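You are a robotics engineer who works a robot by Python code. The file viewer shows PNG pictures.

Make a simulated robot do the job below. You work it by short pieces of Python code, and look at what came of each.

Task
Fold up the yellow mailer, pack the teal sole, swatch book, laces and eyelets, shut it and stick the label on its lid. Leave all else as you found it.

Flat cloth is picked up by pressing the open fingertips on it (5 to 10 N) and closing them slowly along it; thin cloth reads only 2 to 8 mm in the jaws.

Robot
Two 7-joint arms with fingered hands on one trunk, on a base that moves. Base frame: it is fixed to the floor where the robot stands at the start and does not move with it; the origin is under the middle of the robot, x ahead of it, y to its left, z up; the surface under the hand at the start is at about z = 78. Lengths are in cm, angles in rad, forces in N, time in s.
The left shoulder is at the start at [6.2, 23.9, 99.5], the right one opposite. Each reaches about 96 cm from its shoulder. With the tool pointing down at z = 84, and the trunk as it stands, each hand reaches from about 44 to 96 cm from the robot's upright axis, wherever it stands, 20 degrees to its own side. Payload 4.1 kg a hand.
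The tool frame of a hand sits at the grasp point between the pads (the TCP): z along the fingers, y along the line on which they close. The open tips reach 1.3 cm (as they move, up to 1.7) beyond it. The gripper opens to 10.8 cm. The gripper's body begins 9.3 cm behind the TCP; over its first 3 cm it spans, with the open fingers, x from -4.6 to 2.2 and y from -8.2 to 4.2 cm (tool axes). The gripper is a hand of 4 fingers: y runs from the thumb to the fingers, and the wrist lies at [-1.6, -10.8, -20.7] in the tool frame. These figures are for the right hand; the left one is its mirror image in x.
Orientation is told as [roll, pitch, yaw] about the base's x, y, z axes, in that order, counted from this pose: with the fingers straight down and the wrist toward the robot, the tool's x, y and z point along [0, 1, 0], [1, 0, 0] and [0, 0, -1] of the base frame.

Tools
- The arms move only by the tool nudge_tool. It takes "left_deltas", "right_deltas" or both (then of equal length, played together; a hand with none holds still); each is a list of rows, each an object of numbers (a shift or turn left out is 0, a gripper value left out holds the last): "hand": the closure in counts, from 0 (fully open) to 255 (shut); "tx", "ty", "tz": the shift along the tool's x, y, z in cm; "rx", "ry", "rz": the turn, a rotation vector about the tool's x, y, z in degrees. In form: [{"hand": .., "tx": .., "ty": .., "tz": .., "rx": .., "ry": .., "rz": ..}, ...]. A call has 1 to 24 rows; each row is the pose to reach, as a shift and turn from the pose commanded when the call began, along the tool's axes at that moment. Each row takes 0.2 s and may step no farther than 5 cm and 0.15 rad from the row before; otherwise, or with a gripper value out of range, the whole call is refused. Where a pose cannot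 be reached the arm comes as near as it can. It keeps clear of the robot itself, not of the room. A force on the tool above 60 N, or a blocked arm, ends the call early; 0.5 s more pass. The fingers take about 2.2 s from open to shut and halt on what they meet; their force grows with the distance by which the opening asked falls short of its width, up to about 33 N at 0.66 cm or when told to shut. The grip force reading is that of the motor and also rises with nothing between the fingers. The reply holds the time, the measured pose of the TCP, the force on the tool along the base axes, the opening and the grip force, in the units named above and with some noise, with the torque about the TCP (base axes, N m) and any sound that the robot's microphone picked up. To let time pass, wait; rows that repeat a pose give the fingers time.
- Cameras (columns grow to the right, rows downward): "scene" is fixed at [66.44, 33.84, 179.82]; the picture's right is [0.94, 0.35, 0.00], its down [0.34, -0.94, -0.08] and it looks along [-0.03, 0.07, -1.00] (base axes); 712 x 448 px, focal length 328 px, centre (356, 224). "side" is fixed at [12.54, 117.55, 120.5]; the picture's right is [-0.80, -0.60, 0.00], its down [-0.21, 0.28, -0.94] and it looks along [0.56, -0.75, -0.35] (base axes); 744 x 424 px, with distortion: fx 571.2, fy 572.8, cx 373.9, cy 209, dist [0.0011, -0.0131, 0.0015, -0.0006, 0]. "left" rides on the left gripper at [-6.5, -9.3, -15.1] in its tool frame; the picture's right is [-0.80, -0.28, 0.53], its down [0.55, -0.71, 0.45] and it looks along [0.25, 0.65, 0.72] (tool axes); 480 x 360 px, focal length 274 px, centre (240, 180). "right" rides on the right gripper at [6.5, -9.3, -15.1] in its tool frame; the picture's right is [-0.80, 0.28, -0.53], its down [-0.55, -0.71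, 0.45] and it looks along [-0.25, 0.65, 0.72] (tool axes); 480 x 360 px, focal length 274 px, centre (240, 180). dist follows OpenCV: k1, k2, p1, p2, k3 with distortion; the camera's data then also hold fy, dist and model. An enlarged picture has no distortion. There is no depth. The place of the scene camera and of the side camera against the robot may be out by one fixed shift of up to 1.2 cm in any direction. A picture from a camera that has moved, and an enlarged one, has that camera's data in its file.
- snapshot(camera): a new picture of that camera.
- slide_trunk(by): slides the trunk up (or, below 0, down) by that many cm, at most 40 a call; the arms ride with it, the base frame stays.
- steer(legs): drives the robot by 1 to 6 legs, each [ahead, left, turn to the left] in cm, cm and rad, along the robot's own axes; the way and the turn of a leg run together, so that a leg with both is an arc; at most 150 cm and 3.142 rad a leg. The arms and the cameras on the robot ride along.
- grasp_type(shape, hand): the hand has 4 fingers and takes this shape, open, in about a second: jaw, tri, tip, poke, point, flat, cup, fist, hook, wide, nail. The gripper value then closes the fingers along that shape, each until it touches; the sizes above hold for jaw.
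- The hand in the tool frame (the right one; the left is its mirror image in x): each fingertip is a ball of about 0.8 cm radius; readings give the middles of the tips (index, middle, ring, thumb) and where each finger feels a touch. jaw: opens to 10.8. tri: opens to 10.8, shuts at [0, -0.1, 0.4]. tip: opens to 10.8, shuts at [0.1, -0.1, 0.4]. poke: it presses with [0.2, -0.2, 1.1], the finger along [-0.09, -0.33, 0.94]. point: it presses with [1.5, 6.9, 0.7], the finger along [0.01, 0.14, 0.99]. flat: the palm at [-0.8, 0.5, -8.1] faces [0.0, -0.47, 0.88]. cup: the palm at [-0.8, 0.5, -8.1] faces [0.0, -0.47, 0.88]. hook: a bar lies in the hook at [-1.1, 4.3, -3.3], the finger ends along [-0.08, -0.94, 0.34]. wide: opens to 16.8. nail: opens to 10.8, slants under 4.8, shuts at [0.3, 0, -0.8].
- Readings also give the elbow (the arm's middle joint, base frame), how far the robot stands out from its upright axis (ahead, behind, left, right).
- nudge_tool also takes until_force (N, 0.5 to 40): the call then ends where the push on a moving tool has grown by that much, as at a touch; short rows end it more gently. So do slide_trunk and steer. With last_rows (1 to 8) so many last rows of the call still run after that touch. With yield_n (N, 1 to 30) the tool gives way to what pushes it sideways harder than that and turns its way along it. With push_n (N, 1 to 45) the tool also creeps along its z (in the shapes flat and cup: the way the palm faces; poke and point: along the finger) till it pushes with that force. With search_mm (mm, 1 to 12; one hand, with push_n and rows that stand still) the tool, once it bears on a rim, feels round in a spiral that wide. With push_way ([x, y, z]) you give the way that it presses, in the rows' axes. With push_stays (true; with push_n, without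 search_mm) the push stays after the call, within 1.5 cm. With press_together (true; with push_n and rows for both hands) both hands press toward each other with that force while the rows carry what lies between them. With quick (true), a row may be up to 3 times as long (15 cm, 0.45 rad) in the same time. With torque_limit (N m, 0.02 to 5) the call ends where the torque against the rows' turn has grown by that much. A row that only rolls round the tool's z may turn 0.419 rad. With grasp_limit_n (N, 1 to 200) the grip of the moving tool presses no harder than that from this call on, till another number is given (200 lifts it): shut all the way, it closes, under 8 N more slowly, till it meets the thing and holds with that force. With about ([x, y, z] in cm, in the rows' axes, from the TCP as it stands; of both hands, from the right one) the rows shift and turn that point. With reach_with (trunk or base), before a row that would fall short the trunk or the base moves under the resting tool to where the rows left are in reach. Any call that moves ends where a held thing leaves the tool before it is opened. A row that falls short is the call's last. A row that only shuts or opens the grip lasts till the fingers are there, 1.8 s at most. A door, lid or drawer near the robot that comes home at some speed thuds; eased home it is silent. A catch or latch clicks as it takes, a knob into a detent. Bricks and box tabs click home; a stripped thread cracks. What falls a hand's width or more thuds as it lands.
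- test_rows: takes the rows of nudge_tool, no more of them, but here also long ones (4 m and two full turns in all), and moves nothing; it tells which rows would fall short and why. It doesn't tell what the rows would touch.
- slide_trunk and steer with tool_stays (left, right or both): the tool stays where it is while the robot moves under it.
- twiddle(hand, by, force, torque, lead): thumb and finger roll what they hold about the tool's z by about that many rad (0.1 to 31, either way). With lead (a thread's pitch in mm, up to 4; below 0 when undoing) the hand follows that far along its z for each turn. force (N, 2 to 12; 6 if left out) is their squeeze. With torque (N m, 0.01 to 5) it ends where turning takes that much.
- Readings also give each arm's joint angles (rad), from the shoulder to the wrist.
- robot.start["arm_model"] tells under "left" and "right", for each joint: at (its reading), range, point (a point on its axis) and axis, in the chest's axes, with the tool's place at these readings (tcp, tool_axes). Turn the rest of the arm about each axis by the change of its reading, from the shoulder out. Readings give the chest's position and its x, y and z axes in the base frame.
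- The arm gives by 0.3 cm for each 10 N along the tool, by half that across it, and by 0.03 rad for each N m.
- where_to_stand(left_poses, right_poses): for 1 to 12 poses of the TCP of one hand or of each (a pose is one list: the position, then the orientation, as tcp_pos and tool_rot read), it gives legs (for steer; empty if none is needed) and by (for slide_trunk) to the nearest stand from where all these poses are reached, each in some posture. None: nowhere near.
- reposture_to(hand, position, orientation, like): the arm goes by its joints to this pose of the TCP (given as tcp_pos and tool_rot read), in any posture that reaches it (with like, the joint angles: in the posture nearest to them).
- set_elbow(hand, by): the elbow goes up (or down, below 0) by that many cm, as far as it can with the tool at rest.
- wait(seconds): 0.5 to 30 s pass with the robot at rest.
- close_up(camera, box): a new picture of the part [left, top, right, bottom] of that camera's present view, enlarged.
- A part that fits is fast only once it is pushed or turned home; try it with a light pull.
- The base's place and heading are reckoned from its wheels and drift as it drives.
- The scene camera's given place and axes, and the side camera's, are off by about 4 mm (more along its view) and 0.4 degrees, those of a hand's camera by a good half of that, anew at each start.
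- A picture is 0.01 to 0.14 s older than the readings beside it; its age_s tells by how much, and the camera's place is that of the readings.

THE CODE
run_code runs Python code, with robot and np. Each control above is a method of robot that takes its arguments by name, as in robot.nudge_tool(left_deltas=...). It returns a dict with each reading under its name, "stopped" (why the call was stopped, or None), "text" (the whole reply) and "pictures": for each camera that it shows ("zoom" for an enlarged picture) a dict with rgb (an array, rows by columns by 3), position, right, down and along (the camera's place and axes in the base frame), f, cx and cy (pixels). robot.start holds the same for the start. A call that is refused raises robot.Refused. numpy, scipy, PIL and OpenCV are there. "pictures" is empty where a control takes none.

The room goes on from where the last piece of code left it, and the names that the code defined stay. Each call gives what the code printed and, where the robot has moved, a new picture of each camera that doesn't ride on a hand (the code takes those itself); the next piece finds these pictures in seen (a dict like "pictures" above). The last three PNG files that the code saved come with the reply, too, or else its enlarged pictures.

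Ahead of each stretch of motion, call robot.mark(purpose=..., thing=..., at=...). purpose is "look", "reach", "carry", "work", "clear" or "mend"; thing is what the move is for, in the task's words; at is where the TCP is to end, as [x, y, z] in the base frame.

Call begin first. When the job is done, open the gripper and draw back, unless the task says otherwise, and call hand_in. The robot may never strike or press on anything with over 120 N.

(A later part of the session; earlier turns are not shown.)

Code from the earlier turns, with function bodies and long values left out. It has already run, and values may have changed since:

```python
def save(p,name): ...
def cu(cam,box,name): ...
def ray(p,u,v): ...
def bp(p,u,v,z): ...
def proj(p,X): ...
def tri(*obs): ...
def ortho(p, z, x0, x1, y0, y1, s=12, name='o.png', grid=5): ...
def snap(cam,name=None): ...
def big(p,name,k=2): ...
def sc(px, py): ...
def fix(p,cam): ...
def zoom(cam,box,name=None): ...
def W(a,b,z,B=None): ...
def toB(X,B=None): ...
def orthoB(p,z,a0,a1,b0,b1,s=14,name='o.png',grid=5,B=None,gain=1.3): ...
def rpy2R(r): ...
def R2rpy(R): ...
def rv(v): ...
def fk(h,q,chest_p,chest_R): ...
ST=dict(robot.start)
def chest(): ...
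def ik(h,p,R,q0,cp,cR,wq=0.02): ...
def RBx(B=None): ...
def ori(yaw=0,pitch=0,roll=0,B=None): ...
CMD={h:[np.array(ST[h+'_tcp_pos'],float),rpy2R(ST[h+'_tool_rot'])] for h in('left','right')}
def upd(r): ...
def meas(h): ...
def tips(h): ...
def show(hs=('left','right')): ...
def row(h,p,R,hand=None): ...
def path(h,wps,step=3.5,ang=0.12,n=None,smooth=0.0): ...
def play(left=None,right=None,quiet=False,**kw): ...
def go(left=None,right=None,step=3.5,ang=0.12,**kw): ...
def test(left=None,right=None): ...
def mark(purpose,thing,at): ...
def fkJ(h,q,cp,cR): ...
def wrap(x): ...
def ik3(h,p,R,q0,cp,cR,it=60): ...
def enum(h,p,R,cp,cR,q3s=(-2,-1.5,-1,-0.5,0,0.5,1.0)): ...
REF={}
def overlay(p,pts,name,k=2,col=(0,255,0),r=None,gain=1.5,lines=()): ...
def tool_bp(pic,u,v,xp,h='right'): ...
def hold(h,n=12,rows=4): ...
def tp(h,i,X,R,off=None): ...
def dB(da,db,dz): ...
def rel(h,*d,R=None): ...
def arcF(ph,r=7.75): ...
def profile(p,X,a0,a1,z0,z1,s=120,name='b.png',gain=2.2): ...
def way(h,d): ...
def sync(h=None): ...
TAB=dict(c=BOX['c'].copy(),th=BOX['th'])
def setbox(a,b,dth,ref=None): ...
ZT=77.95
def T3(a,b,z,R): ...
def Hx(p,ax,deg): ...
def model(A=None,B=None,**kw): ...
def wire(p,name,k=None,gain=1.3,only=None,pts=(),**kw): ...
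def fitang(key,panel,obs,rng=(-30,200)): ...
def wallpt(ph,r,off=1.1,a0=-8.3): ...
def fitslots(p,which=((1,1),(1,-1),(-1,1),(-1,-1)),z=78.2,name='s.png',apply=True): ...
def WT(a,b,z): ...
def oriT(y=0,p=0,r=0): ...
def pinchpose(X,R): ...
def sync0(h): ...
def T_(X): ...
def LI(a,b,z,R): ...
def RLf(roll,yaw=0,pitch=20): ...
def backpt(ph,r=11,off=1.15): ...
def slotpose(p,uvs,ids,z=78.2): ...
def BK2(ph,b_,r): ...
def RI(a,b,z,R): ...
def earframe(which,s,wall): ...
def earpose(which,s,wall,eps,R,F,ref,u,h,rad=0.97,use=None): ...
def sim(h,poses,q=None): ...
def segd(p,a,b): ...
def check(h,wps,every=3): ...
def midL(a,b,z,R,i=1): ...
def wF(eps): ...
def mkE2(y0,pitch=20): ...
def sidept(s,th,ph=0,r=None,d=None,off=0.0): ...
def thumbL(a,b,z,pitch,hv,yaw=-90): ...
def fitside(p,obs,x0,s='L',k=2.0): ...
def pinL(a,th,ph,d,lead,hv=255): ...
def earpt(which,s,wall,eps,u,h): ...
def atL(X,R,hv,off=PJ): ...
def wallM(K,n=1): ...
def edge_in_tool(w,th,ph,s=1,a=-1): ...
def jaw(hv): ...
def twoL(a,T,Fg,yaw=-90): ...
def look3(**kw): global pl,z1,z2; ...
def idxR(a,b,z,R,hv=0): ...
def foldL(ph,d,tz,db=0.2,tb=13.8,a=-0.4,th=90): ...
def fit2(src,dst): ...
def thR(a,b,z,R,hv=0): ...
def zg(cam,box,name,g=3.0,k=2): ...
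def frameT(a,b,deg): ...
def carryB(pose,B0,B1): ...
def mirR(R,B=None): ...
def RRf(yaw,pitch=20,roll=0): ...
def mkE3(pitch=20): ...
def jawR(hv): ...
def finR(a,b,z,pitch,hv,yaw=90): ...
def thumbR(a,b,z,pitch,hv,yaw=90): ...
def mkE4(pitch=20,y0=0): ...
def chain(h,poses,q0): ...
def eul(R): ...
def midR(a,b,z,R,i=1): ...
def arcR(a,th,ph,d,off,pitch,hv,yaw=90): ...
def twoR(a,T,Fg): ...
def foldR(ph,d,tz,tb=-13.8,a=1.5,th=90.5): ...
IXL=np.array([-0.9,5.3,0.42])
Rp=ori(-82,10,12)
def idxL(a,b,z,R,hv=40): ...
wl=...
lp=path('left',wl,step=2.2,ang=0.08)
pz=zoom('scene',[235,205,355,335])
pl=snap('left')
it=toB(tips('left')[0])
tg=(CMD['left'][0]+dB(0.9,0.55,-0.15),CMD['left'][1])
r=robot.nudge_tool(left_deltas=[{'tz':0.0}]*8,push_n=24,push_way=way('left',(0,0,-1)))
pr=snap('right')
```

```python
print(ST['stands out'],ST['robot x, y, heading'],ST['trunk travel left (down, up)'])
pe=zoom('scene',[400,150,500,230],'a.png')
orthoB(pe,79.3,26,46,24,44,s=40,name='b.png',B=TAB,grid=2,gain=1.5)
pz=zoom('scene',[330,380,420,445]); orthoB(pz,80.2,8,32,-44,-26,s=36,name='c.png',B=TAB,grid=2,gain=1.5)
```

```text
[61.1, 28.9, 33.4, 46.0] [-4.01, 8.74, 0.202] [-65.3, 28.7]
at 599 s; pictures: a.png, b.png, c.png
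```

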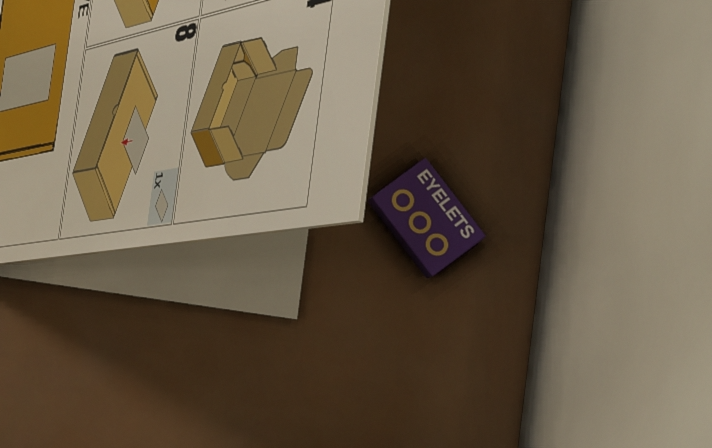

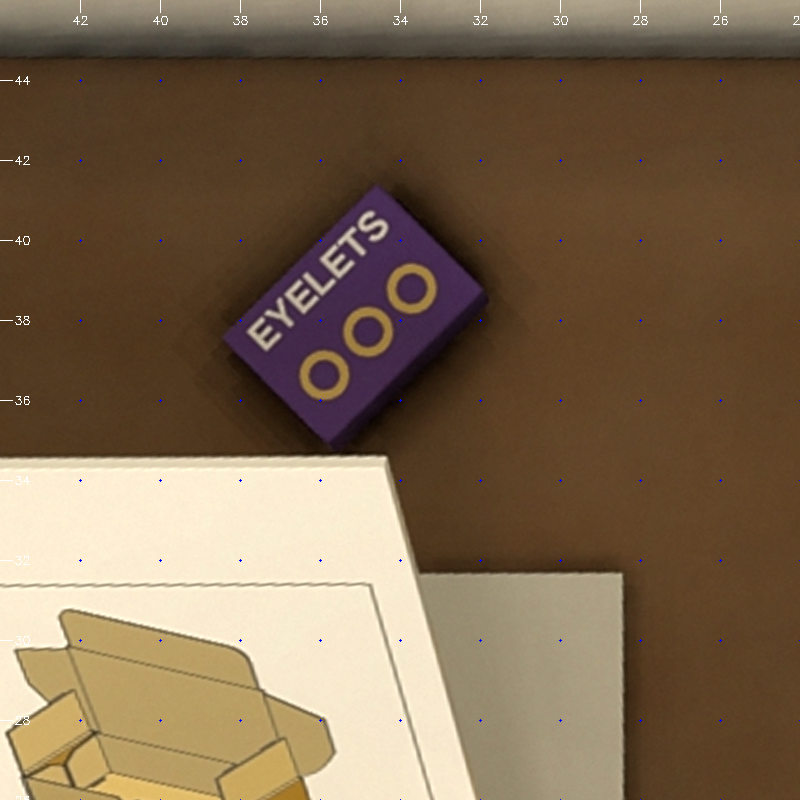

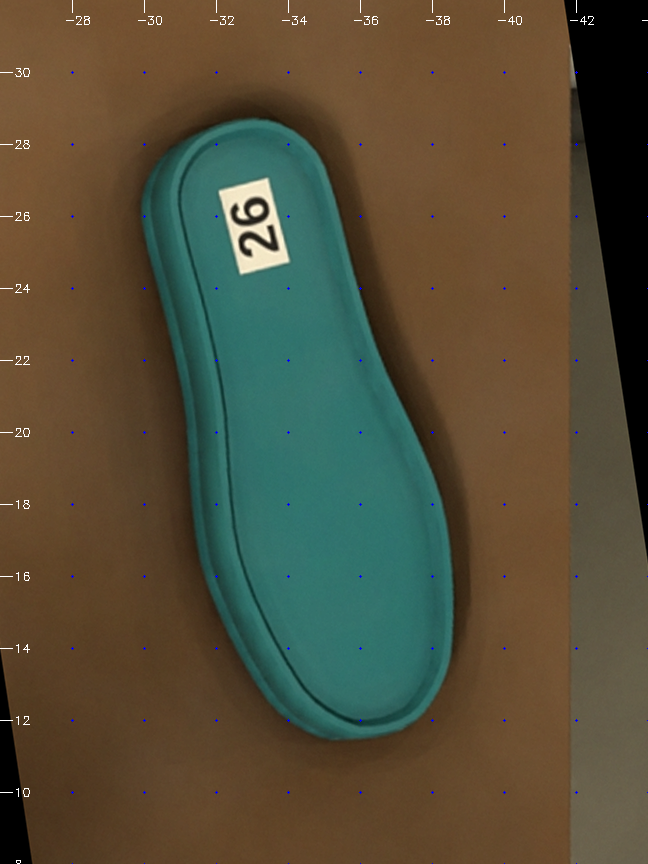

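```python
pw=zoom('scene',[295,50,405,190]); orthoB(pw,79.2,-16,12,28,58,s=30,name='a.png',B=TAB,grid=2,gain=1.3)
pq=zoom('side',[300,270,500,410],'b.png')
pso=zoom('side',[380,140,480,190],'c.png')
```

```text
at 599 s; pictures: a.png, b.png, c.png
```

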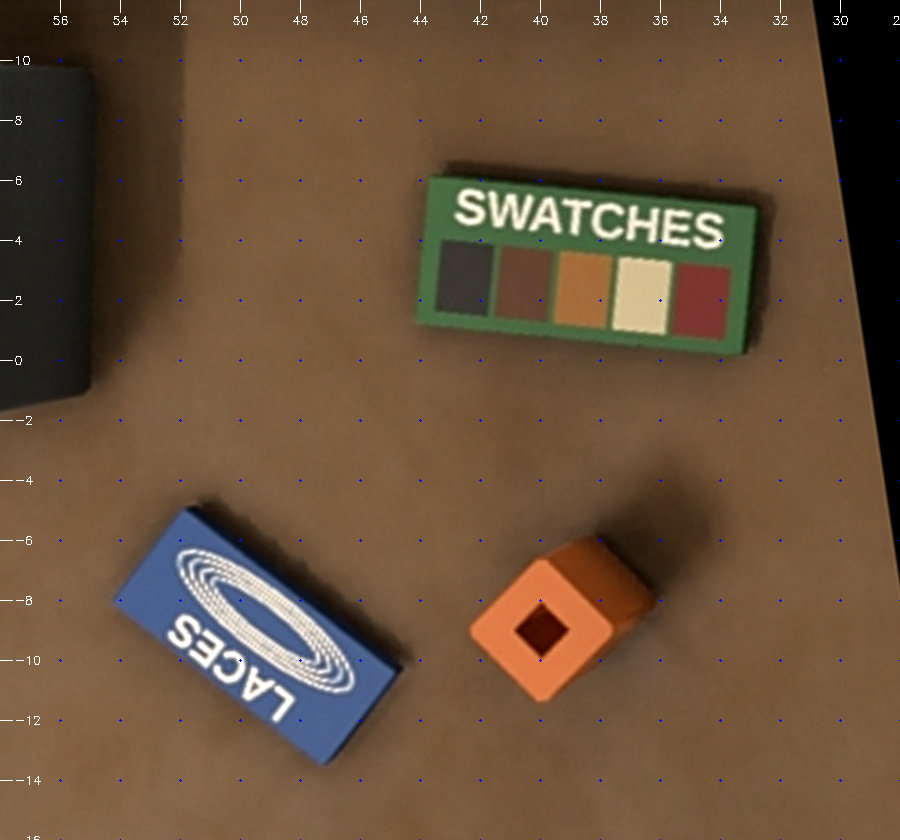

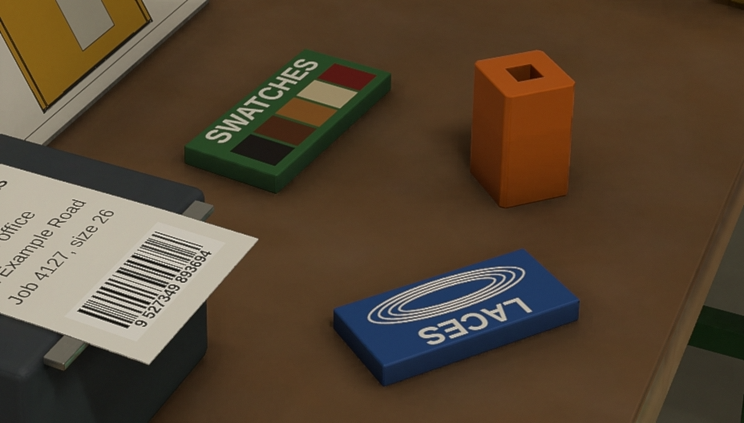

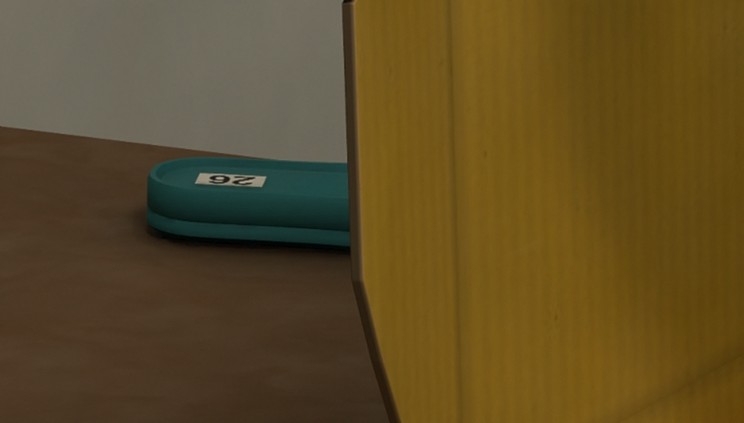

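```python
cp,cR=chest(); print('chest',T_(cp),np.round(RBx(TAB).T@cR,2))
q=np.array(ST['left_joint angles']); p,R,pts,ax=fk('left',q,cp,cR); print(T_(pts)); print('upper',np.linalg.norm(pts[3]-pts[1]),'fore',np.linalg.norm(pts[5]-pts[3]))
q2=q.copy()
for e in(0.05,0.3,0.5,0.8,2.45):
    q2[3]=e; pts=fk('left',q2,cp,cR)[2]; print(e,np.linalg.norm(pts[5]-pts[1]))
print('wrist in tool',R.T@(fk('left',q,cp,cR)[2][5]-p))
ps=snap('scene')
for z in(20,30,40): print(z,'column foot',T_(bp(ps,186,226,z)),T_(bp(ps,181,273,z)),'base front',T_(bp(ps,259,240,z)),T_(bp(ps,251,285,z)))
for z in(80,90,100,110): print(z,'chest front',T_(bp(ps,113,218,z)),T_(bp(ps,105,284,z)))
pz=zoom('scene',[0,150,270,350],'a.png')
for k in REF: print(k,type(REF[k]))
```

```text
chest [-65.66   0.39 114.62] [[ 1. -0.  0.]
 [ 0.  1. -0.]
 [-0.  0.  1.]]
[[-58.99  16.74 114.7 ]
 [-57.08  23.16 117.75]
 [-47.25  24.51 123.54]
 [-22.79  25.98 134.86]
 [-20.9   19.98 125.8 ]
 [-18.25  11.77 104.08]
 [-17.47   7.61 100.56]]
upper 38.423614461989075 fore 34.20639443955697
0.05 71.85743474143193
0.3 72.4500336028669
0.5 72.11673717258476
0.8 70.28023930042507
2.45 35.17684179723536
wrist in tool [  1.62329033 -10.8226957  -20.69666363]
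20 column foot [-75.7    9.84  20.  ] [-73.8  -12.88  20.  ] base front [-39.29   8.37  20.  ] [-39.4  -13.52  20.  ]
30 column foot [-70.46   9.88  30.  ] [-68.68 -11.41  30.  ] base front [-36.33   8.51  30.  ] [-36.43 -12.02  30.  ]
40 column foot [-65.21   9.92  40.  ] [-63.55  -9.95  40.  ] base front [-33.36   8.64  40.  ] [-33.46 -10.52  40.  ]
80 chest front [-66.76   9.2   80.  ] [-65.03 -10.69  80.  ]
90 chest front [-59.26   9.34  90.  ] [-57.71  -8.57  90.  ]
100 chest front [-51.76   9.47 100.  ] [-50.38  -6.44 100.  ]
110 chest front [-44.26   9.6  110.  ] [-43.06  -4.32 110.  ]
scene <class 'dict'>
side <class 'dict'>
R <class 'dict'>
L <class 'dict'>
items <class 'dict'>
sole <class 'dict'>
eye <class 'dict'>
s_items <class 'dict'>
s_label <class 'dict'>
s_sole <class 'dict'>
at 599 s; pictures: a.png
```

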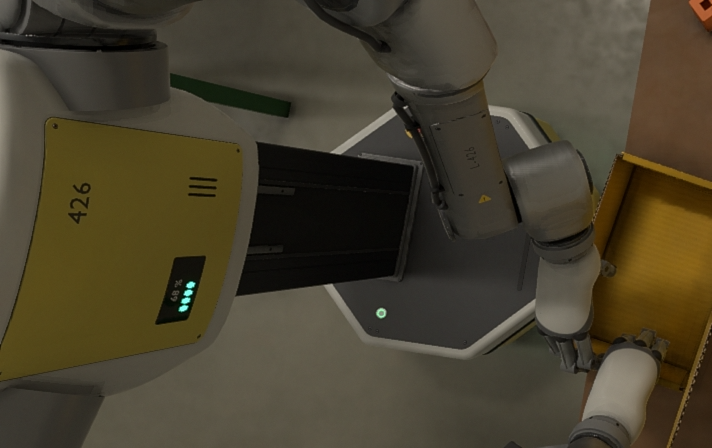

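```python
def armov(p,name,h='left',k=1.4,gain=1.3):
    cp,cR=chest(); q=np.array(ST[h+'_joint angles']); tp,R,pts,ax=fk(h,q,cp,cR)
    lines=[pts[1:7]]+[np.array([pts[5],pts[5]+8*ax[5]]),np.array([pts[5]-4*ax[6],pts[5]+8*ax[6]]),np.array([pts[3],pts[3]+8*ax[3]])]
    P=[pts[5]+d*ax[5] for d in(-8,-4,0,4,8)]+[tp+R@np.array([-6.5 if h=='left' else 6.5,-9.3,-15.1])]
    overlay(p,P,name,k=k,gain=gain,lines=lines); return pts,ax
pz=zoom('scene',[90,150,310,340]); pts,ax=armov(pz,'a.png'); print(np.round(ax@RBx(TAB),2))
pq=zoom('side',[480,0,700,220]); armov(pq,'b.png')
pz=zoom('scene',[150,290,330,448]); pts,ax=armov(pz,'c.png','right'); print(np.round(ax@RBx(TAB),2))
pd=snap('side')
for uv in[(548,290),(535,380),(528,420),(512,378)]:
    o,d=ray(pd,*uv); oT=toB(o,TAB); dT=RBx(TAB).T@d
    print(uv,[np.round(oT+dT*(a-oT[0])/dT[0],1) for a in(-16,-13,-10)])
```

```text
[[ 0.   -0.95 -0.3 ]
 [-0.46 -0.27  0.85]
 [-0.86 -0.12 -0.5 ]
 [ 0.19  0.84 -0.51]
 [ 0.11  0.5   0.86]
 [-0.8  -0.47  0.38]
 [-0.14  0.76  0.64]]
[[ 0.   -0.96  0.29]
 [ 0.27 -0.28 -0.92]
 [ 0.82 -0.42  0.38]
 [ 0.2   0.84  0.5 ]
 [ 0.2   0.47 -0.86]
 [ 0.52  0.69  0.5 ]
 [ 0.1   0.53 -0.84]]
(548, 290) [array([-16. ,  -5.6,  64.3]), array([-13. , -33.6,  49.9]), array([-10. , -61.5,  35.6])]
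(535, 380) [array([-16. ,  -1.4,  45.1]), array([-13. , -28.3,  25.8]), array([-10. , -55.2,   6.5])]
(528, 420) [array([-16. ,   2.6,  37.9]), array([-13. , -23.2,  16.7]), array([-10. , -49. ,  -4.4])]
(512, 378) [array([-16. ,  28.7,  66.1]), array([-13. ,   9.6,  52.2]), array([-10. ,  -9.5,  38.2])]
at 599 s; pictures: a.png, b.png, c.png
```

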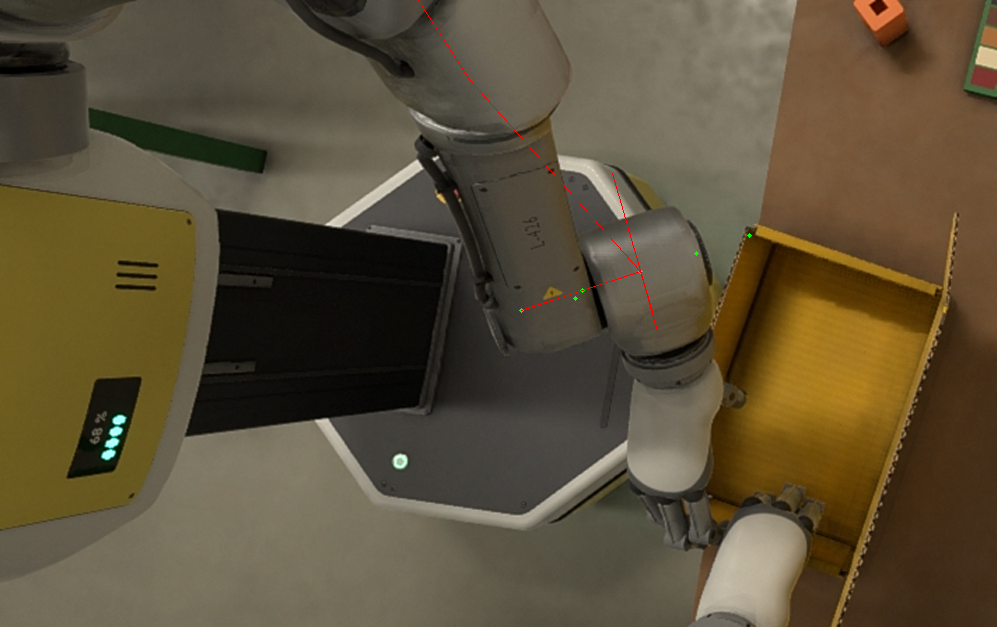

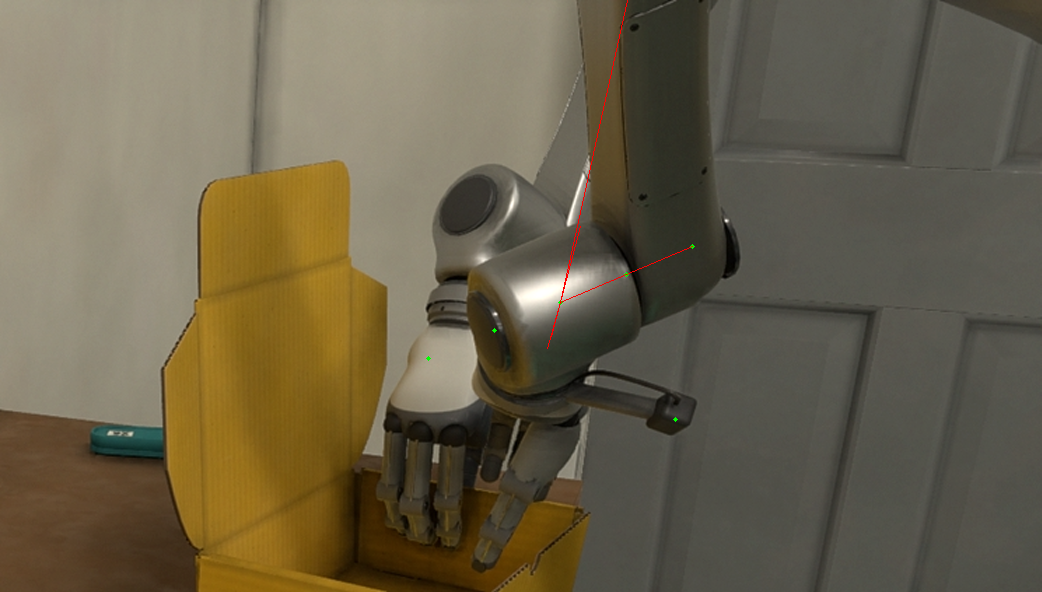

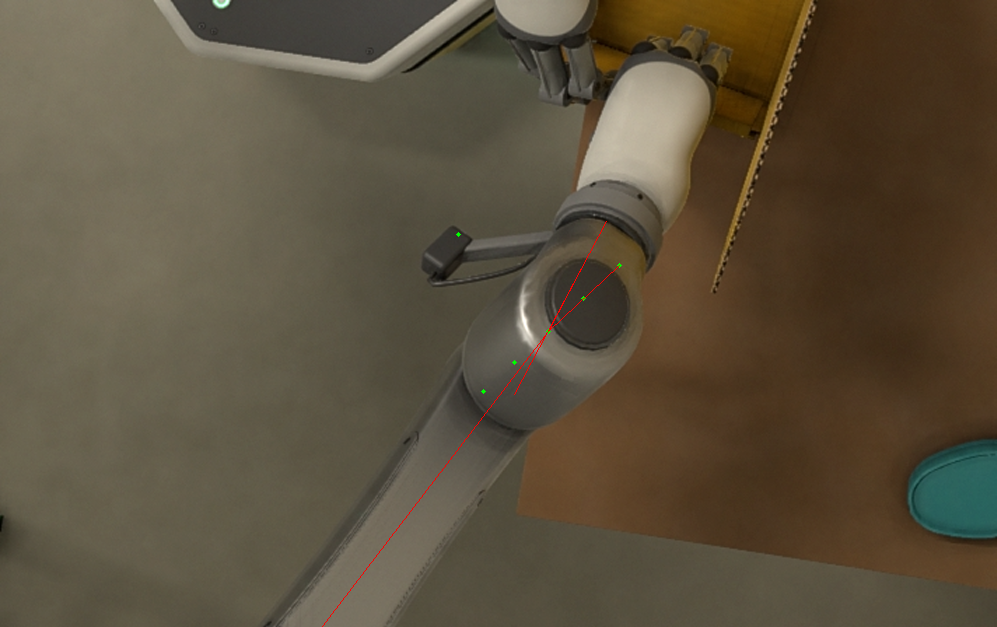

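```python
def chestAt(a,b,z=114.6,hd=0): return WT(a,b,z), RBx(TAB)@rv([0,0,np.radians(hd)])
def spheres(h,q,cp,cR,hv=100):
    tp,R,pts,ax=fk(h,q,cp,cR); s=1 if h=='left' else -1; S=[]
    for d in(-1.5,1.5): S.append((pts[5]+d*ax[5],4.6,'wrist'))
    f=pts[3]-pts[5]; L=np.linalg.norm(f); f=f/L
    for t in np.linspace(0,20,6): S.append((pts[5]+f*t+s*ax[5]*(7-4*t/20),3.9,'link'))
    for t in np.linspace(22,L,3): S.append((pts[5]+f*t,6.3,'fore'))
    for t in np.linspace(0,1,5): S.append((pts[3]+(pts[1]-pts[3])*t,7,'upper'))
    m=np.array([s,1,1.])
    for v,r in[([1.5,-6.6,-16.3],3.6),([1.3,-3,-12.5],3.6),([1.2,0.3,-9.8],3.5),([0,-4.5,-7],2.3)]: S.append((tp+R@(m*v),r,'hand'))
    S.append((tp+R@(m*[-6.8,-10.1,-16]),2.3,'cam'))
    t_,f_=jaw(hv)
    for x in(-0.9,1,2.8):
        S.append((tp+R@(m*[x,f_[1],0.4 if x<2 else 0]),0.85,'tip')); S.append((tp+R@(m*[x,f_[1]+1.5,-3.5]),1.2,'fing'))
    S.append((tp+R@(m*t_),0.85,'tip')); S.append((tp+R@(m*[t_[0],t_[1]-0.7,-3]),1.4,'fing'))
    return S
def dboard(X):
    o=np.array([12.75,28.3,78.]); e=np.array([15.55,0,26.5]); L=np.linalg.norm(e); e=e/L
    v=X-o; t=np.clip(v@e,0,L); b=np.clip(v[1],0,43); return np.linalg.norm(v-t*e-[0,b,0])-0.3
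def clear(S):
    out={}
    for X,r,n in S:
        Xt=toB(X,TAB)
        for k,d in(('board',dboard(Xt)-r),('wall',44.8-Xt[0]-r)):
            if k not in out or d<out[k][0]: out[k]=(round(float(d),1),n)
    return out
def ik2(h,p,R,q0,cp,cR,n=3):
    q=np.array(q0,float)
    for _ in range(n): q,e,m=ik(h,p,R,q,cp,cR)
    return q,e,m
for st in[(-41,-12),(-39,-12)]:
  cp,cR=chestAt(*st)
  for yaw,pitch,roll in[(60,8,0),(60,8,-15),(60,8,15),(70,8,0),(70,8,15),(70,8,-15),(45,8,25),(45,8,-25)]:
    R=oriT(yaw,pitch,roll); p=WT(38.1,35.1,79.4)
    wr=T_(p+R@np.array([1.6,-10.8,-20.7]))
    for seed in([1.3,0.4,-1.9,0.8,0,1.0,-1.2],[1.3,0.4,-1.9,0.8,1.5,-1.0,-2.0]):
        q,e,m=ik2('left',p,R,seed,cp,cR)
        print(st,(yaw,pitch,roll),wr,np.round(q,2),round(e,1),round(m,2),T_(fk('left',q,cp,cR)[2][3]).round(),clear(spheres('left',q,cp,cR)))
```

```text
(-41, -12) (60, 8, 0) [29.93 24.14 98.4 ] [ 1.44  0.82 -1.97  0.8  -1.9   0.97 -1.5 ] 0.0 0.6 [  2.  29. 116.] {'board': (-3.3, 'link'), 'wall': (2.2, 'fing')}
(-41, -12) (60, 8, 0) [29.93 24.14 98.4 ] [ 1.5   0.97 -2.56  1.3   0.14 -0.48 -2.99] 10.2 0.01 [ -1.  34. 119.] {'board': (-4.7, 'wrist'), 'wall': (3.2, 'tip')}
(-41, -12) (60, 8, -15) [25.41 26.93 97.29] [ 1.44  0.95 -1.96  1.02 -2.1   0.78 -1.16] 0.0 0.61 [ -0.  33. 118.] {'board': (-3.4, 'wrist'), 'wall': (3.0, 'tip')}
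(-41, -12) (60, 8, -15) [25.41 26.93 97.29] [ 1.53  0.96 -2.56  1.36  0.22 -0.57 -2.99] 5.2 0.01 [ -1.  33. 120.] {'board': (-4.5, 'wrist'), 'wall': (3.3, 'tip')}
(-41, -12) (60, 8, 15) [34.63 21.47 98.11] [ 1.39  0.61 -1.97  0.41 -1.78  1.15 -1.85] 0.0 0.38 [  4.  22. 112.] {'board': (-0.9, 'link'), 'wall': (1.1, 'cam')}
(-41, -12) (60, 8, 15) [34.63 21.47 98.11] [ 1.4   0.61 -2.01  0.41 -1.75  1.14 -1.85] 0.0 0.38 [  4.  22. 112.] {'board': (-0.8, 'link'), 'wall': (1.1, 'cam')}
(-41, -12) (70, 8, 0) [31.95 22.89 98.4 ] [ 1.43  0.74 -1.97  0.66 -1.83  1.08 -1.46] 0.0 0.6 [  3.  26. 115.] {'board': (-1.7, 'link'), 'wall': (2.2, 'cam')}
(-41, -12) (70, 8, 0) [31.95 22.89 98.4 ] [ 1.55  0.88 -2.56  1.47  0.52 -0.83 -2.99] 10.8 0.01 [  1.  31. 120.] {'board': (-2.1, 'wrist'), 'wall': (5.8, 'tip')}
(-41, -12) (70, 8, 15) [37.05 21.08 98.11] [ 1.33  0.46 -1.84  0.06 -1.82  1.24 -1.93] 0.5 0.02 [  5.  17. 108.] {'board': (0.4, 'link'), 'wall': (-1.0, 'cam')}
(-41, -12) (70, 8, 15) [37.05 21.08 98.11] [ 1.56  0.85 -2.56  1.52  0.62 -0.94 -2.99] 15.8 0.01 [  1.  29. 120.] {'board': (0.1, 'hand'), 'wall': (7.5, 'tip')}
(-41, -12) (70, 8, -15) [27.02 24.85 97.29] [ 1.44  0.89 -1.97  0.96 -2.04  0.91 -1.07] 0.0 0.6 [  1.  31. 117.] {'board': (-3.3, 'link'), 'wall': (3.5, 'tip')}
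(-41, -12) (70, 8, -15) [27.02 24.85 97.29] [ 1.55  0.9  -2.56  1.44  0.48 -0.76 -2.99] 5.7 0.01 [  0.  31. 120.] {'board': (-3.2, 'wrist'), 'wall': (4.6, 'tip')}
(-41, -12) (45, 8, 25) [33.79 20.46 97.14] [ 1.41  0.63 -1.98  0.5  -1.88  1.1  -2.02] 0.0 0.47 [  4.  22. 112.] {'board': (0.2, 'link'), 'wall': (0.2, 'fing')}
(-41, -12) (45, 8, 25) [33.79 20.46 97.14] [ 1.41  0.62 -2.01  0.5  -1.85  1.1  -2.02] 0.0 0.46 [  4.  22. 113.] {'board': (0.2, 'link'), 'wall': (0.2, 'fing')}
(-41, -12) (45, 8, -25) [21.55 32.97 95.81] [ 1.3   1.1  -1.77  1.11 -2.28  0.45 -1.24] 0.0 0.58 [ -5.  38. 116.] {'board': (-3.5, 'wrist'), 'wall': (2.3, 'tip')}
(-41, -12) (45, 8, -25) [21.55 32.97 95.81] [ 1.53  1.   -2.56  1.26 -0.04 -0.35 -2.97] 0.0 0.01 [ -2.  35. 120.] {'board': (-3.9, 'wrist'), 'wall': (2.3, 'tip')}
(-39, -12) (60, 8, 0) [29.93 24.14 98.4 ] [ 1.45  0.88 -1.97  0.93 -1.96  0.99 -1.42] 0.0 0.6 [  3.  30. 117.] {'board': (-2.8, 'link'), 'wall': (2.2, 'fing')}
(-39, -12) (60, 8, 0) [29.93 24.14 98.4 ] [ 1.52  1.   -2.56  1.41  0.17 -0.59 -2.99] 10.1 0.01 [  0.  35. 120.] {'board': (-4.9, 'wrist'), 'wall': (3.4, 'tip')}
(-39, -12) (60, 8, -15) [25.41 26.93 97.29] [ 1.45  1.   -1.96  1.13 -2.16  0.81 -1.09] 0.0 0.61 [  1.  34. 118.] {'board': (-3.3, 'wrist'), 'wall': (3.0, 'tip')}
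(-39, -12) (60, 8, -15) [25.41 26.93 97.29] [ 1.54  1.   -2.56  1.44  0.21 -0.63 -2.99] 5.0 0.01 [  0.  34. 120.] {'board': (-4.7, 'wrist'), 'wall': (3.3, 'tip')}
(-39, -12) (60, 8, 15) [34.63 21.47 98.11] [ 1.43  0.7  -1.97  0.62 -1.84  1.17 -1.73] 0.0 0.58 [  6.  25. 114.] {'board': (-0.9, 'link'), 'wall': (1.1, 'cam')}
(-39, -12) (60, 8, 15) [34.63 21.47 98.11] [ 1.44  0.7  -2.01  0.62 -1.81  1.16 -1.73] 0.0 0.55 [  6.  25. 114.] {'board': (-0.8, 'link'), 'wall': (1.1, 'cam')}
(-39, -12) (70, 8, 0) [31.95 22.89 98.4 ] [ 1.45  0.81 -1.97  0.81 -1.88  1.1  -1.37] 0.0 0.6 [  4.  28. 116.] {'board': (-1.9, 'link'), 'wall': (2.2, 'cam')}
(-39, -12) (70, 8, 0) [31.95 22.89 98.4 ] [ 1.57  0.9  -2.56  1.54  0.55 -0.9  -2.99] 10.4 0.01 [  3.  31. 120.] {'board': (-1.4, 'wrist'), 'wall': (5.8, 'tip')}
(-39, -12) (70, 8, 15) [37.05 21.08 98.11] [ 1.39  0.59 -1.97  0.36 -1.75  1.27 -1.76] 0.0 0.33 [  7.  21. 111.] {'board': (0.2, 'link'), 'wall': (-1.6, 'cam')}
(-39, -12) (70, 8, 15) [37.05 21.08 98.11] [ 1.58  0.85 -2.56  1.59  0.67 -1.01 -2.99] 15.3 0.01 [  3.  29. 120.] {'board': (0.9, 'hand'), 'wall': (7.6, 'tip')}
(-39, -12) (70, 8, -15) [27.02 24.85 97.29] [ 1.45  0.94 -1.97  1.07 -2.09  0.94 -1.  ] 0.0 0.6 [  2.  32. 118.] {'board': (-3.6, 'link'), 'wall': (3.5, 'tip')}
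(-39, -12) (70, 8, -15) [27.02 24.85 97.29] [ 1.57  0.93 -2.56  1.51  0.48 -0.82 -2.99] 5.4 0.01 [  2.  32. 121.] {'board': (-3.0, 'wrist'), 'wall': (4.5, 'tip')}
(-39, -12) (45, 8, 25) [33.79 20.46 97.14] [ 1.44  0.7  -1.98  0.68 -1.94  1.14 -1.91] 0.0 0.59 [  6.  25. 114.] {'board': (0.0, 'link'), 'wall': (0.2, 'fing')}
(-39, -12) (45, 8, 25) [33.79 20.46 97.14] [ 1.44  0.7  -2.02  0.68 -1.91  1.13 -1.91] 0.0 0.55 [  6.  25. 115.] {'board': (0.1, 'link'), 'wall': (0.2, 'fing')}
(-39, -12) (45, 8, -25) [21.55 32.97 95.81] [ 1.25  1.16 -1.69  1.22 -2.37  0.51 -1.2 ] 0.0 0.49 [ -4.  40. 116.] {'board': (-3.6, 'wrist'), 'wall': (2.3, 'tip')}
(-39, -12) (45, 8, -25) [21.55 32.97 95.81] [ 1.54  1.04 -2.56  1.35 -0.06 -0.4  -2.98] 0.0 0.01 [ -1.  36. 121.] {'board': (-3.9, 'wrist'), 'wall': (2.3, 'tip')}
at 599 s; pictures: none, as the robot has not moved
```

```python
res=[]
for st in[(-39,10,110,0),(-39,25,110,0),(-44,0,110,25),(-40,-5,110,30)]:
  cp,cR=chestAt(*st)
  for yaw,pitch,roll in[(45,5,-25),(45,5,-35),(55,5,-20),(55,5,-30),(65,5,-10),(65,5,-20),(135,0,30),(135,0,45),(125,5,35),(120,5,25)]:
    R=oriT(yaw,pitch,roll); p=WT(38.1,35.1,79.4)
    wr=T_(p+R@np.array([-1.6,-10.8,-20.7]))
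    q,e,m=ik2('right',p,R,[1.3,0.5,-1.9,0.7,0,1.0,1.0],cp,cR)
    if e<0.5: print(st,(yaw,pitch,roll),wr,np.round(q,2),round(e,1),round(m,2),T_(fk('right',q,cp,cR)[2][3]).round(),clear(spheres('right',q,cp,cR)))
    else: print(st,(yaw,pitch,roll),wr,'short',round(e,1))
```

```text
(-39, 10, 110, 0) (45, 5, -25) [24.13 31.45 97.82] [ 1.55 -0.19 -1.78  0.62  0.98 -0.71  0.71] 0.0 0.21 [  2.   6. 105.] {'board': (-4.8, 'wrist'), 'wall': (1.1, 'fing')}
(-39, 10, 110, 0) (45, 5, -35) [21.92 33.86 96.26] [ 1.55 -0.27 -1.88  0.55  0.89 -0.78  0.76] 0.0 0.13 [  1.   8. 104.] {'board': (-3.7, 'wrist'), 'wall': (1.5, 'tip')}
(-39, 10, 110, 0) (55, 5, -20) [26.36 28.06 98.38] [ 1.56 -0.1  -1.75  0.72  1.13 -0.57  0.5 ] 0.0 0.3 [  4.   3. 106.] {'board': (-4.0, 'wrist'), 'wall': (1.3, 'fing')}
(-39, 10, 110, 0) (55, 5, -30) [23.65 30.09 97.11] [ 1.55 -0.11 -1.81  0.76  0.87 -0.64  0.69] 0.0 0.29 [  4.   4. 106.] {'board': (-4.9, 'wrist'), 'wall': (1.6, 'tip')}
(-39, 10, 110, 0) (65, 5, -10) [30.96 24.57 99.04] short 0.9
(-39, 10, 110, 0) (65, 5, -20) [27.76 26.13 98.38] [ 1.55 -0.06 -1.69  0.74  1.28 -0.5   0.19] 0.0 0.34 [  5.   2. 106.] {'board': (-3.3, 'link'), 'wall': (1.8, 'tip')}
(-39, 10, 110, 0) (135, 0, 30) [54.04 35.76 96.53] short 17.7
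(-39, 10, 110, 0) (135, 0, 45) [56.89 38.61 92.91] short 21.2
(-39, 10, 110, 0) (125, 5, 35) [55.87 32.7  94.44] short 18.0
(-39, 10, 110, 0) (120, 5, 25) [53.1  29.52 96.47] short 14.9
(-39, 25, 110, 0) (45, 5, -25) [24.13 31.45 97.82] [ 1.59  0.3  -1.91  1.3   0.68 -0.72  1.1 ] 0.0 0.66 [  8.   4. 111.] {'board': (-4.9, 'wrist'), 'wall': (1.1, 'fing')}
(-39, 25, 110, 0) (45, 5, -35) [21.92 33.86 96.26] [ 1.56  0.25 -1.89  1.29  0.56 -0.89  1.08] 0.0 0.66 [  8.   6. 109.] {'board': (-3.6, 'wrist'), 'wall': (1.5, 'tip')}
(-39, 25, 110, 0) (55, 5, -20) [26.36 28.06 98.38] [ 1.63  0.35 -1.98  1.3   0.76 -0.44  1.  ] 0.0 0.58 [  8.   3. 113.] {'board': (-3.5, 'wrist'), 'wall': (1.3, 'fing')}
(-39, 25, 110, 0) (55, 5, -30) [23.65 30.09 97.11] [ 1.58  0.33 -1.93  1.33  0.56 -0.64  1.03] 0.0 0.64 [  8.   3. 111.] {'board': (-4.7, 'wrist'), 'wall': (1.6, 'tip')}
(-39, 25, 110, 0) (65, 5, -10) [30.96 24.57 99.04] [ 1.62  0.32 -2.11  0.88 -0.31  0.33  2.1 ] 0.0 0.46 [  8.   3. 112.] {'board': (0.1, 'wrist'), 'wall': (1.3, 'fing')}
(-39, 25, 110, 0) (65, 5, -20) [27.76 26.13 98.38] [ 1.7   0.34 -2.15  1.26  0.71 -0.18  1.05] 0.0 0.42 [  8.   4. 115.] {'board': (-1.7, 'wrist'), 'wall': (1.8, 'tip')}
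(-39, 25, 110, 0) (135, 0, 30) [54.04 35.76 96.53] short 13.6
(-39, 25, 110, 0) (135, 0, 45) [56.89 38.61 92.91] short 17.1
(-39, 25, 110, 0) (125, 5, 35) [55.87 32.7  94.44] short 14.3
(-39, 25, 110, 0) (120, 5, 25) [53.1  29.52 96.47] short 11.3
(-44, 0, 110, 25) (45, 5, -25) [24.13 31.45 97.82] [ 1.45  0.17 -1.72  0.67  0.91 -0.8   0.8 ] 0.0 0.57 [  5.   4. 105.] {'board': (-4.8, 'wrist'), 'wall': (1.1, 'fing')}
(-44, 0, 110, 25) (45, 5, -35) [21.92 33.86 96.26] [ 1.42  0.07 -1.7   0.53  0.77 -0.88  0.75] 0.0 0.47 [  3.   6. 103.] {'board': (-3.7, 'wrist'), 'wall': (1.5, 'tip')}
(-44, 0, 110, 25) (55, 5, -20) [26.36 28.06 98.38] [ 1.48  0.28 -1.79  0.8   1.06 -0.61  0.69] 0.0 0.68 [  7.   1. 107.] {'board': (-3.9, 'wrist'), 'wall': (1.3, 'fing')}
(-44, 0, 110, 25) (55, 5, -30) [23.65 30.09 97.11] [ 1.47  0.24 -1.82  0.81  0.85 -0.71  0.79] 0.0 0.64 [  7.   2. 106.] {'board': (-4.8, 'wrist'), 'wall': (1.6, 'tip')}
(-44, 0, 110, 25) (65, 5, -10) [30.96 24.57 99.04] [ 1.46  0.19 -2.39  0.2  -0.07  0.57  2.29] 0.2 0.17 [  6.   2. 104.] {'board': (-0.0, 'wrist'), 'wall': (1.5, 'fing')}
(-44, 0, 110, 25) (65, 5, -20) [27.76 26.13 98.38] [ 1.51  0.25 -2.06  0.37 -0.83  0.44  2.63] 0.0 0.33 [  7.   2. 107.] {'board': (-2.8, 'wrist'), 'wall': (1.8, 'tip')}
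(-44, 0, 110, 25) (135, 0, 30) [54.04 35.76 96.53] short 16.8
(-44, 0, 110, 25) (135, 0, 45) [56.89 38.61 92.91] short 20.3
(-44, 0, 110, 25) (125, 5, 35) [55.87 32.7  94.44] short 16.9
(-44, 0, 110, 25) (120, 5, 25) [53.1  29.52 96.47] short 13.8
(-40, -5, 110, 30) (45, 5, -25) [24.13 31.45 97.82] [ 1.47  0.24 -1.77  0.83  0.87 -0.89  0.97] 0.0 0.64 [ 10.   1. 106.] {'board': (-4.9, 'wrist'), 'wall': (1.1, 'fing')}
(-40, -5, 110, 30) (45, 5, -35) [21.92 33.86 96.26] [ 1.43  0.14 -1.72  0.7   0.74 -1.    0.89] 0.0 0.54 [  8.   4. 104.] {'board': (-3.7, 'wrist'), 'wall': (1.5, 'tip')}
(-40, -5, 110, 30) (55, 5, -20) [26.36 28.06 98.38] [ 1.5   0.35 -1.84  0.95  0.95 -0.68  0.91] 0.0 0.73 [ 13.  -2. 108.] {'board': (-3.6, 'wrist'), 'wall': (1.3, 'fing')}
(-40, -5, 110, 30) (55, 5, -30) [23.65 30.09 97.11] [ 1.48  0.3  -1.83  0.93  0.79 -0.81  0.93] 0.0 0.7 [ 12.  -0. 107.] {'board': (-4.8, 'wrist'), 'wall': (1.6, 'tip')}
(-40, -5, 110, 30) (65, 5, -10) [30.96 24.57 99.04] [ 1.53  0.34 -2.13  0.5  -0.62  0.43  2.65] 0.0 0.35 [ 12.  -2. 109.] {'board': (-0.0, 'wrist'), 'wall': (1.3, 'fing')}
(-40, -5, 110, 30) (65, 5, -20) [27.76 26.13 98.38] [ 1.64  0.29 -2.36  0.6  -0.78  0.32  2.94] 0.0 0.06 [ 11.   0. 112.] {'board': (-2.6, 'wrist'), 'wall': (1.8, 'tip')}
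(-40, -5, 110, 30) (135, 0, 30) [54.04 35.76 96.53] short 15.1
(-40, -5, 110, 30) (135, 0, 45) [56.89 38.61 92.91] short 18.6
(-40, -5, 110, 30) (125, 5, 35) [55.87 32.7  94.44] short 15.0
(-40, -5, 110, 30) (120, 5, 25) [53.1  29.52 96.47] short 12.0
at 599 s; pictures: none, as the robot has not moved
```

```python
def lowest(S): 
    i=int(np.argmin([X[2]-r for X,r,n in S if n not in('tip',)])); T=[(X[2]-r-ZT,n) for X,r,n in S if n!='tip']; return round(T[i][0],1),T[i][1]
for st in[(-40,-12,112)]:
  cp,cR=chestAt(*st)
  for yaw,pitch,roll in[(55,8,15),(60,8,10),(60,8,15),(70,8,0),(70,8,8),(75,10,5),(80,10,0),(45,8,25),(45,8,35),(115,8,-20),(115,8,-30),(120,8,-35),(125,8,-40),(135,5,-45),(135,8,-50)]:
    R=oriT(yaw,pitch,roll); p=WT(38.1,35.1,79.4)
    wr=T_(p+R@np.array([1.6,-10.8,-20.7]))
    for seed in([1.4,0.7,-1.97,0.7,1.3,-1.0,1.8],):
        q,e,m=ik2('left',p,R,seed,cp,cR); S=spheres('left',q,cp,cR,hv=130)
        print((yaw,pitch,roll),wr,np.round(q,2),round(e,1),round(m,2),T_(fk('left',q,cp,cR)[2][3]).round(),clear(S),lowest(S))
# eyelet height: use the earlier side view from the right hand camera if any
pe=zoom('scene',[445,172,485,206],'a.png')
```

```text
(55, 8, 15) [33.46 21.83 98.11] [ 1.37  0.82 -1.86  1.11  1.02 -1.28  1.74] 0.0 0.7 [  3.  29. 111.] {'board': (2.8, 'link'), 'wall': (1.5, 'fing')} (np.float64(2.4), 'fing')
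(60, 8, 10) [33.06 22.34 98.36] [ 1.37  0.84 -1.86  1.14  1.03 -1.27  1.86] 0.0 0.71 [  2.  30. 112.] {'board': (2.5, 'link'), 'wall': (2.0, 'fing')} (np.float64(2.5), 'fing')
(60, 8, 15) [34.63 21.47 98.11] [ 1.37  0.78 -1.87  1.04  1.08 -1.32  1.76] 0.0 0.68 [  3.  28. 111.] {'board': (3.6, 'link'), 'wall': (1.1, 'cam')} (np.float64(2.4), 'fing')
(70, 8, 0) [31.95 22.89 98.4 ] [ 1.36  0.89 -1.83  1.2   1.   -1.27  2.1 ] 0.0 0.73 [  2.  31. 112.] {'board': (2.2, 'link'), 'wall': (2.2, 'cam')} (np.float64(2.4), 'fing')
(70, 8, 8) [34.67 21.9  98.42] [ 1.37  0.79 -1.86  1.04  1.12 -1.34  1.94] 0.0 0.67 [  3.  28. 111.] {'board': (3.4, 'link'), 'wall': (0.1, 'cam')} (np.float64(2.5), 'fing')
(75, 10, 5) [34.62 21.29 97.97] [ 1.37  0.78 -1.86  1.04  1.1  -1.37  2.05] 0.0 0.63 [  3.  28. 111.] {'board': (3.8, 'link'), 'wall': (-0.2, 'cam')} (np.float64(2.3), 'fing')
(80, 10, 0) [34.05 21.36 97.91] [ 1.36  0.8  -1.84  1.08  1.08 -1.38  2.17] 0.0 0.63 [  3.  28. 111.] {'board': (3.6, 'link'), 'wall': (-0.1, 'cam')} (np.float64(2.3), 'fing')
(45, 8, 25) [33.79 20.46 97.14] [ 1.36  0.79 -1.88  1.08  0.97 -1.3   1.55] 0.0 0.68 [  3.  28. 111.] {'board': (3.7, 'link'), 'wall': (0.7, 'fing')} (np.float64(2.3), 'fing')
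(45, 8, 35) [36.25 18.31 95.6 ] [ 1.35  0.65 -1.9   0.87  1.01 -1.39  1.39] 0.0 0.62 [  5.  24. 108.] {'board': (5.5, 'fore'), 'wall': (0.3, 'fing')} (np.float64(2.1), 'fing')
(115, 8, -20) [35.95 19.4  96.62] [ 1.25  0.69 -1.58  0.9   0.98 -1.63  2.68] 0.0 0.32 [  4.  26. 106.] {'board': (4.8, 'fore'), 'wall': (-1.7, 'cam')} (np.float64(2.1), 'fing')
(115, 8, -30) [32.99 18.29 94.86] [ 0.98  0.64 -1.01  0.98  0.35 -1.75  2.63] 0.0 0.26 [ 0. 27. 98.] {'board': (4.6, 'fore'), 'wall': (1.1, 'cam')} (np.float64(1.9), 'fing')
(120, 8, -35) [33.15 17.31 93.78] [ 0.91  0.5  -0.74  0.87  0.03 -1.75  2.6 ] 0.0 0.26 [-0. 23. 94.] {'board': (5.1, 'fore'), 'wall': (1.3, 'cam')} (np.float64(1.7), 'fing')
(125, 8, -40) [33.51 16.31 92.58] [ 0.89  0.39 -0.54  0.75 -0.24 -1.72  2.62] 0.0 0.29 [ 0. 20. 93.] {'board': (6.3, 'fore'), 'wall': (1.5, 'cam')} (np.float64(1.5), 'fing')
(135, 5, -45) [35.39 15.51 91.91] [ 0.98  0.27 -0.34  0.5  -0.44 -1.67  2.78] 0.0 0.22 [ 2. 15. 94.] {'board': (8.4, 'fore'), 'wall': (0.9, 'cam')} (np.float64(1.2), 'fing')
(135, 8, -50) [34.91 14.41 89.86] [ 0.97  0.23 -0.25  0.43 -0.64 -1.62  2.82] 0.0 0.18 [ 2. 14. 94.] {'board': (9.4, 'fore'), 'wall': (1.4, 'cam')} (np.float64(1.0), 'fing')
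at 599 s; pictures: a.png
```

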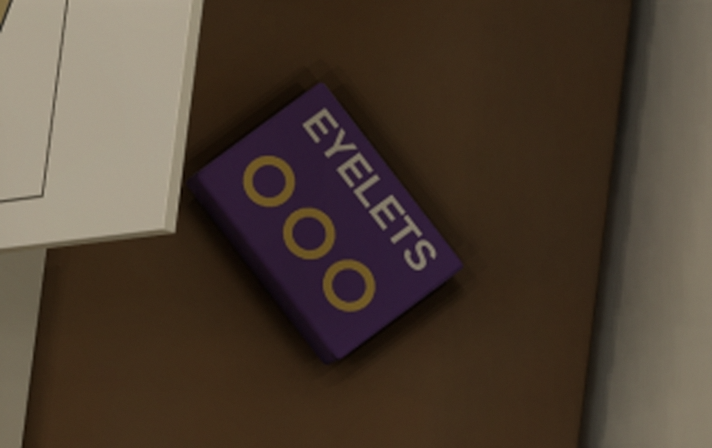

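```python
pL=zoom('scene',[322,55,402,115],'a.png')
pLs=zoom('side',[215,305,385,410],'b.png')
pst=zoom('scene',[370,20,480,215],'c.png')
```

```text
at 599 s; pictures: a.png, b.png, c.png
```

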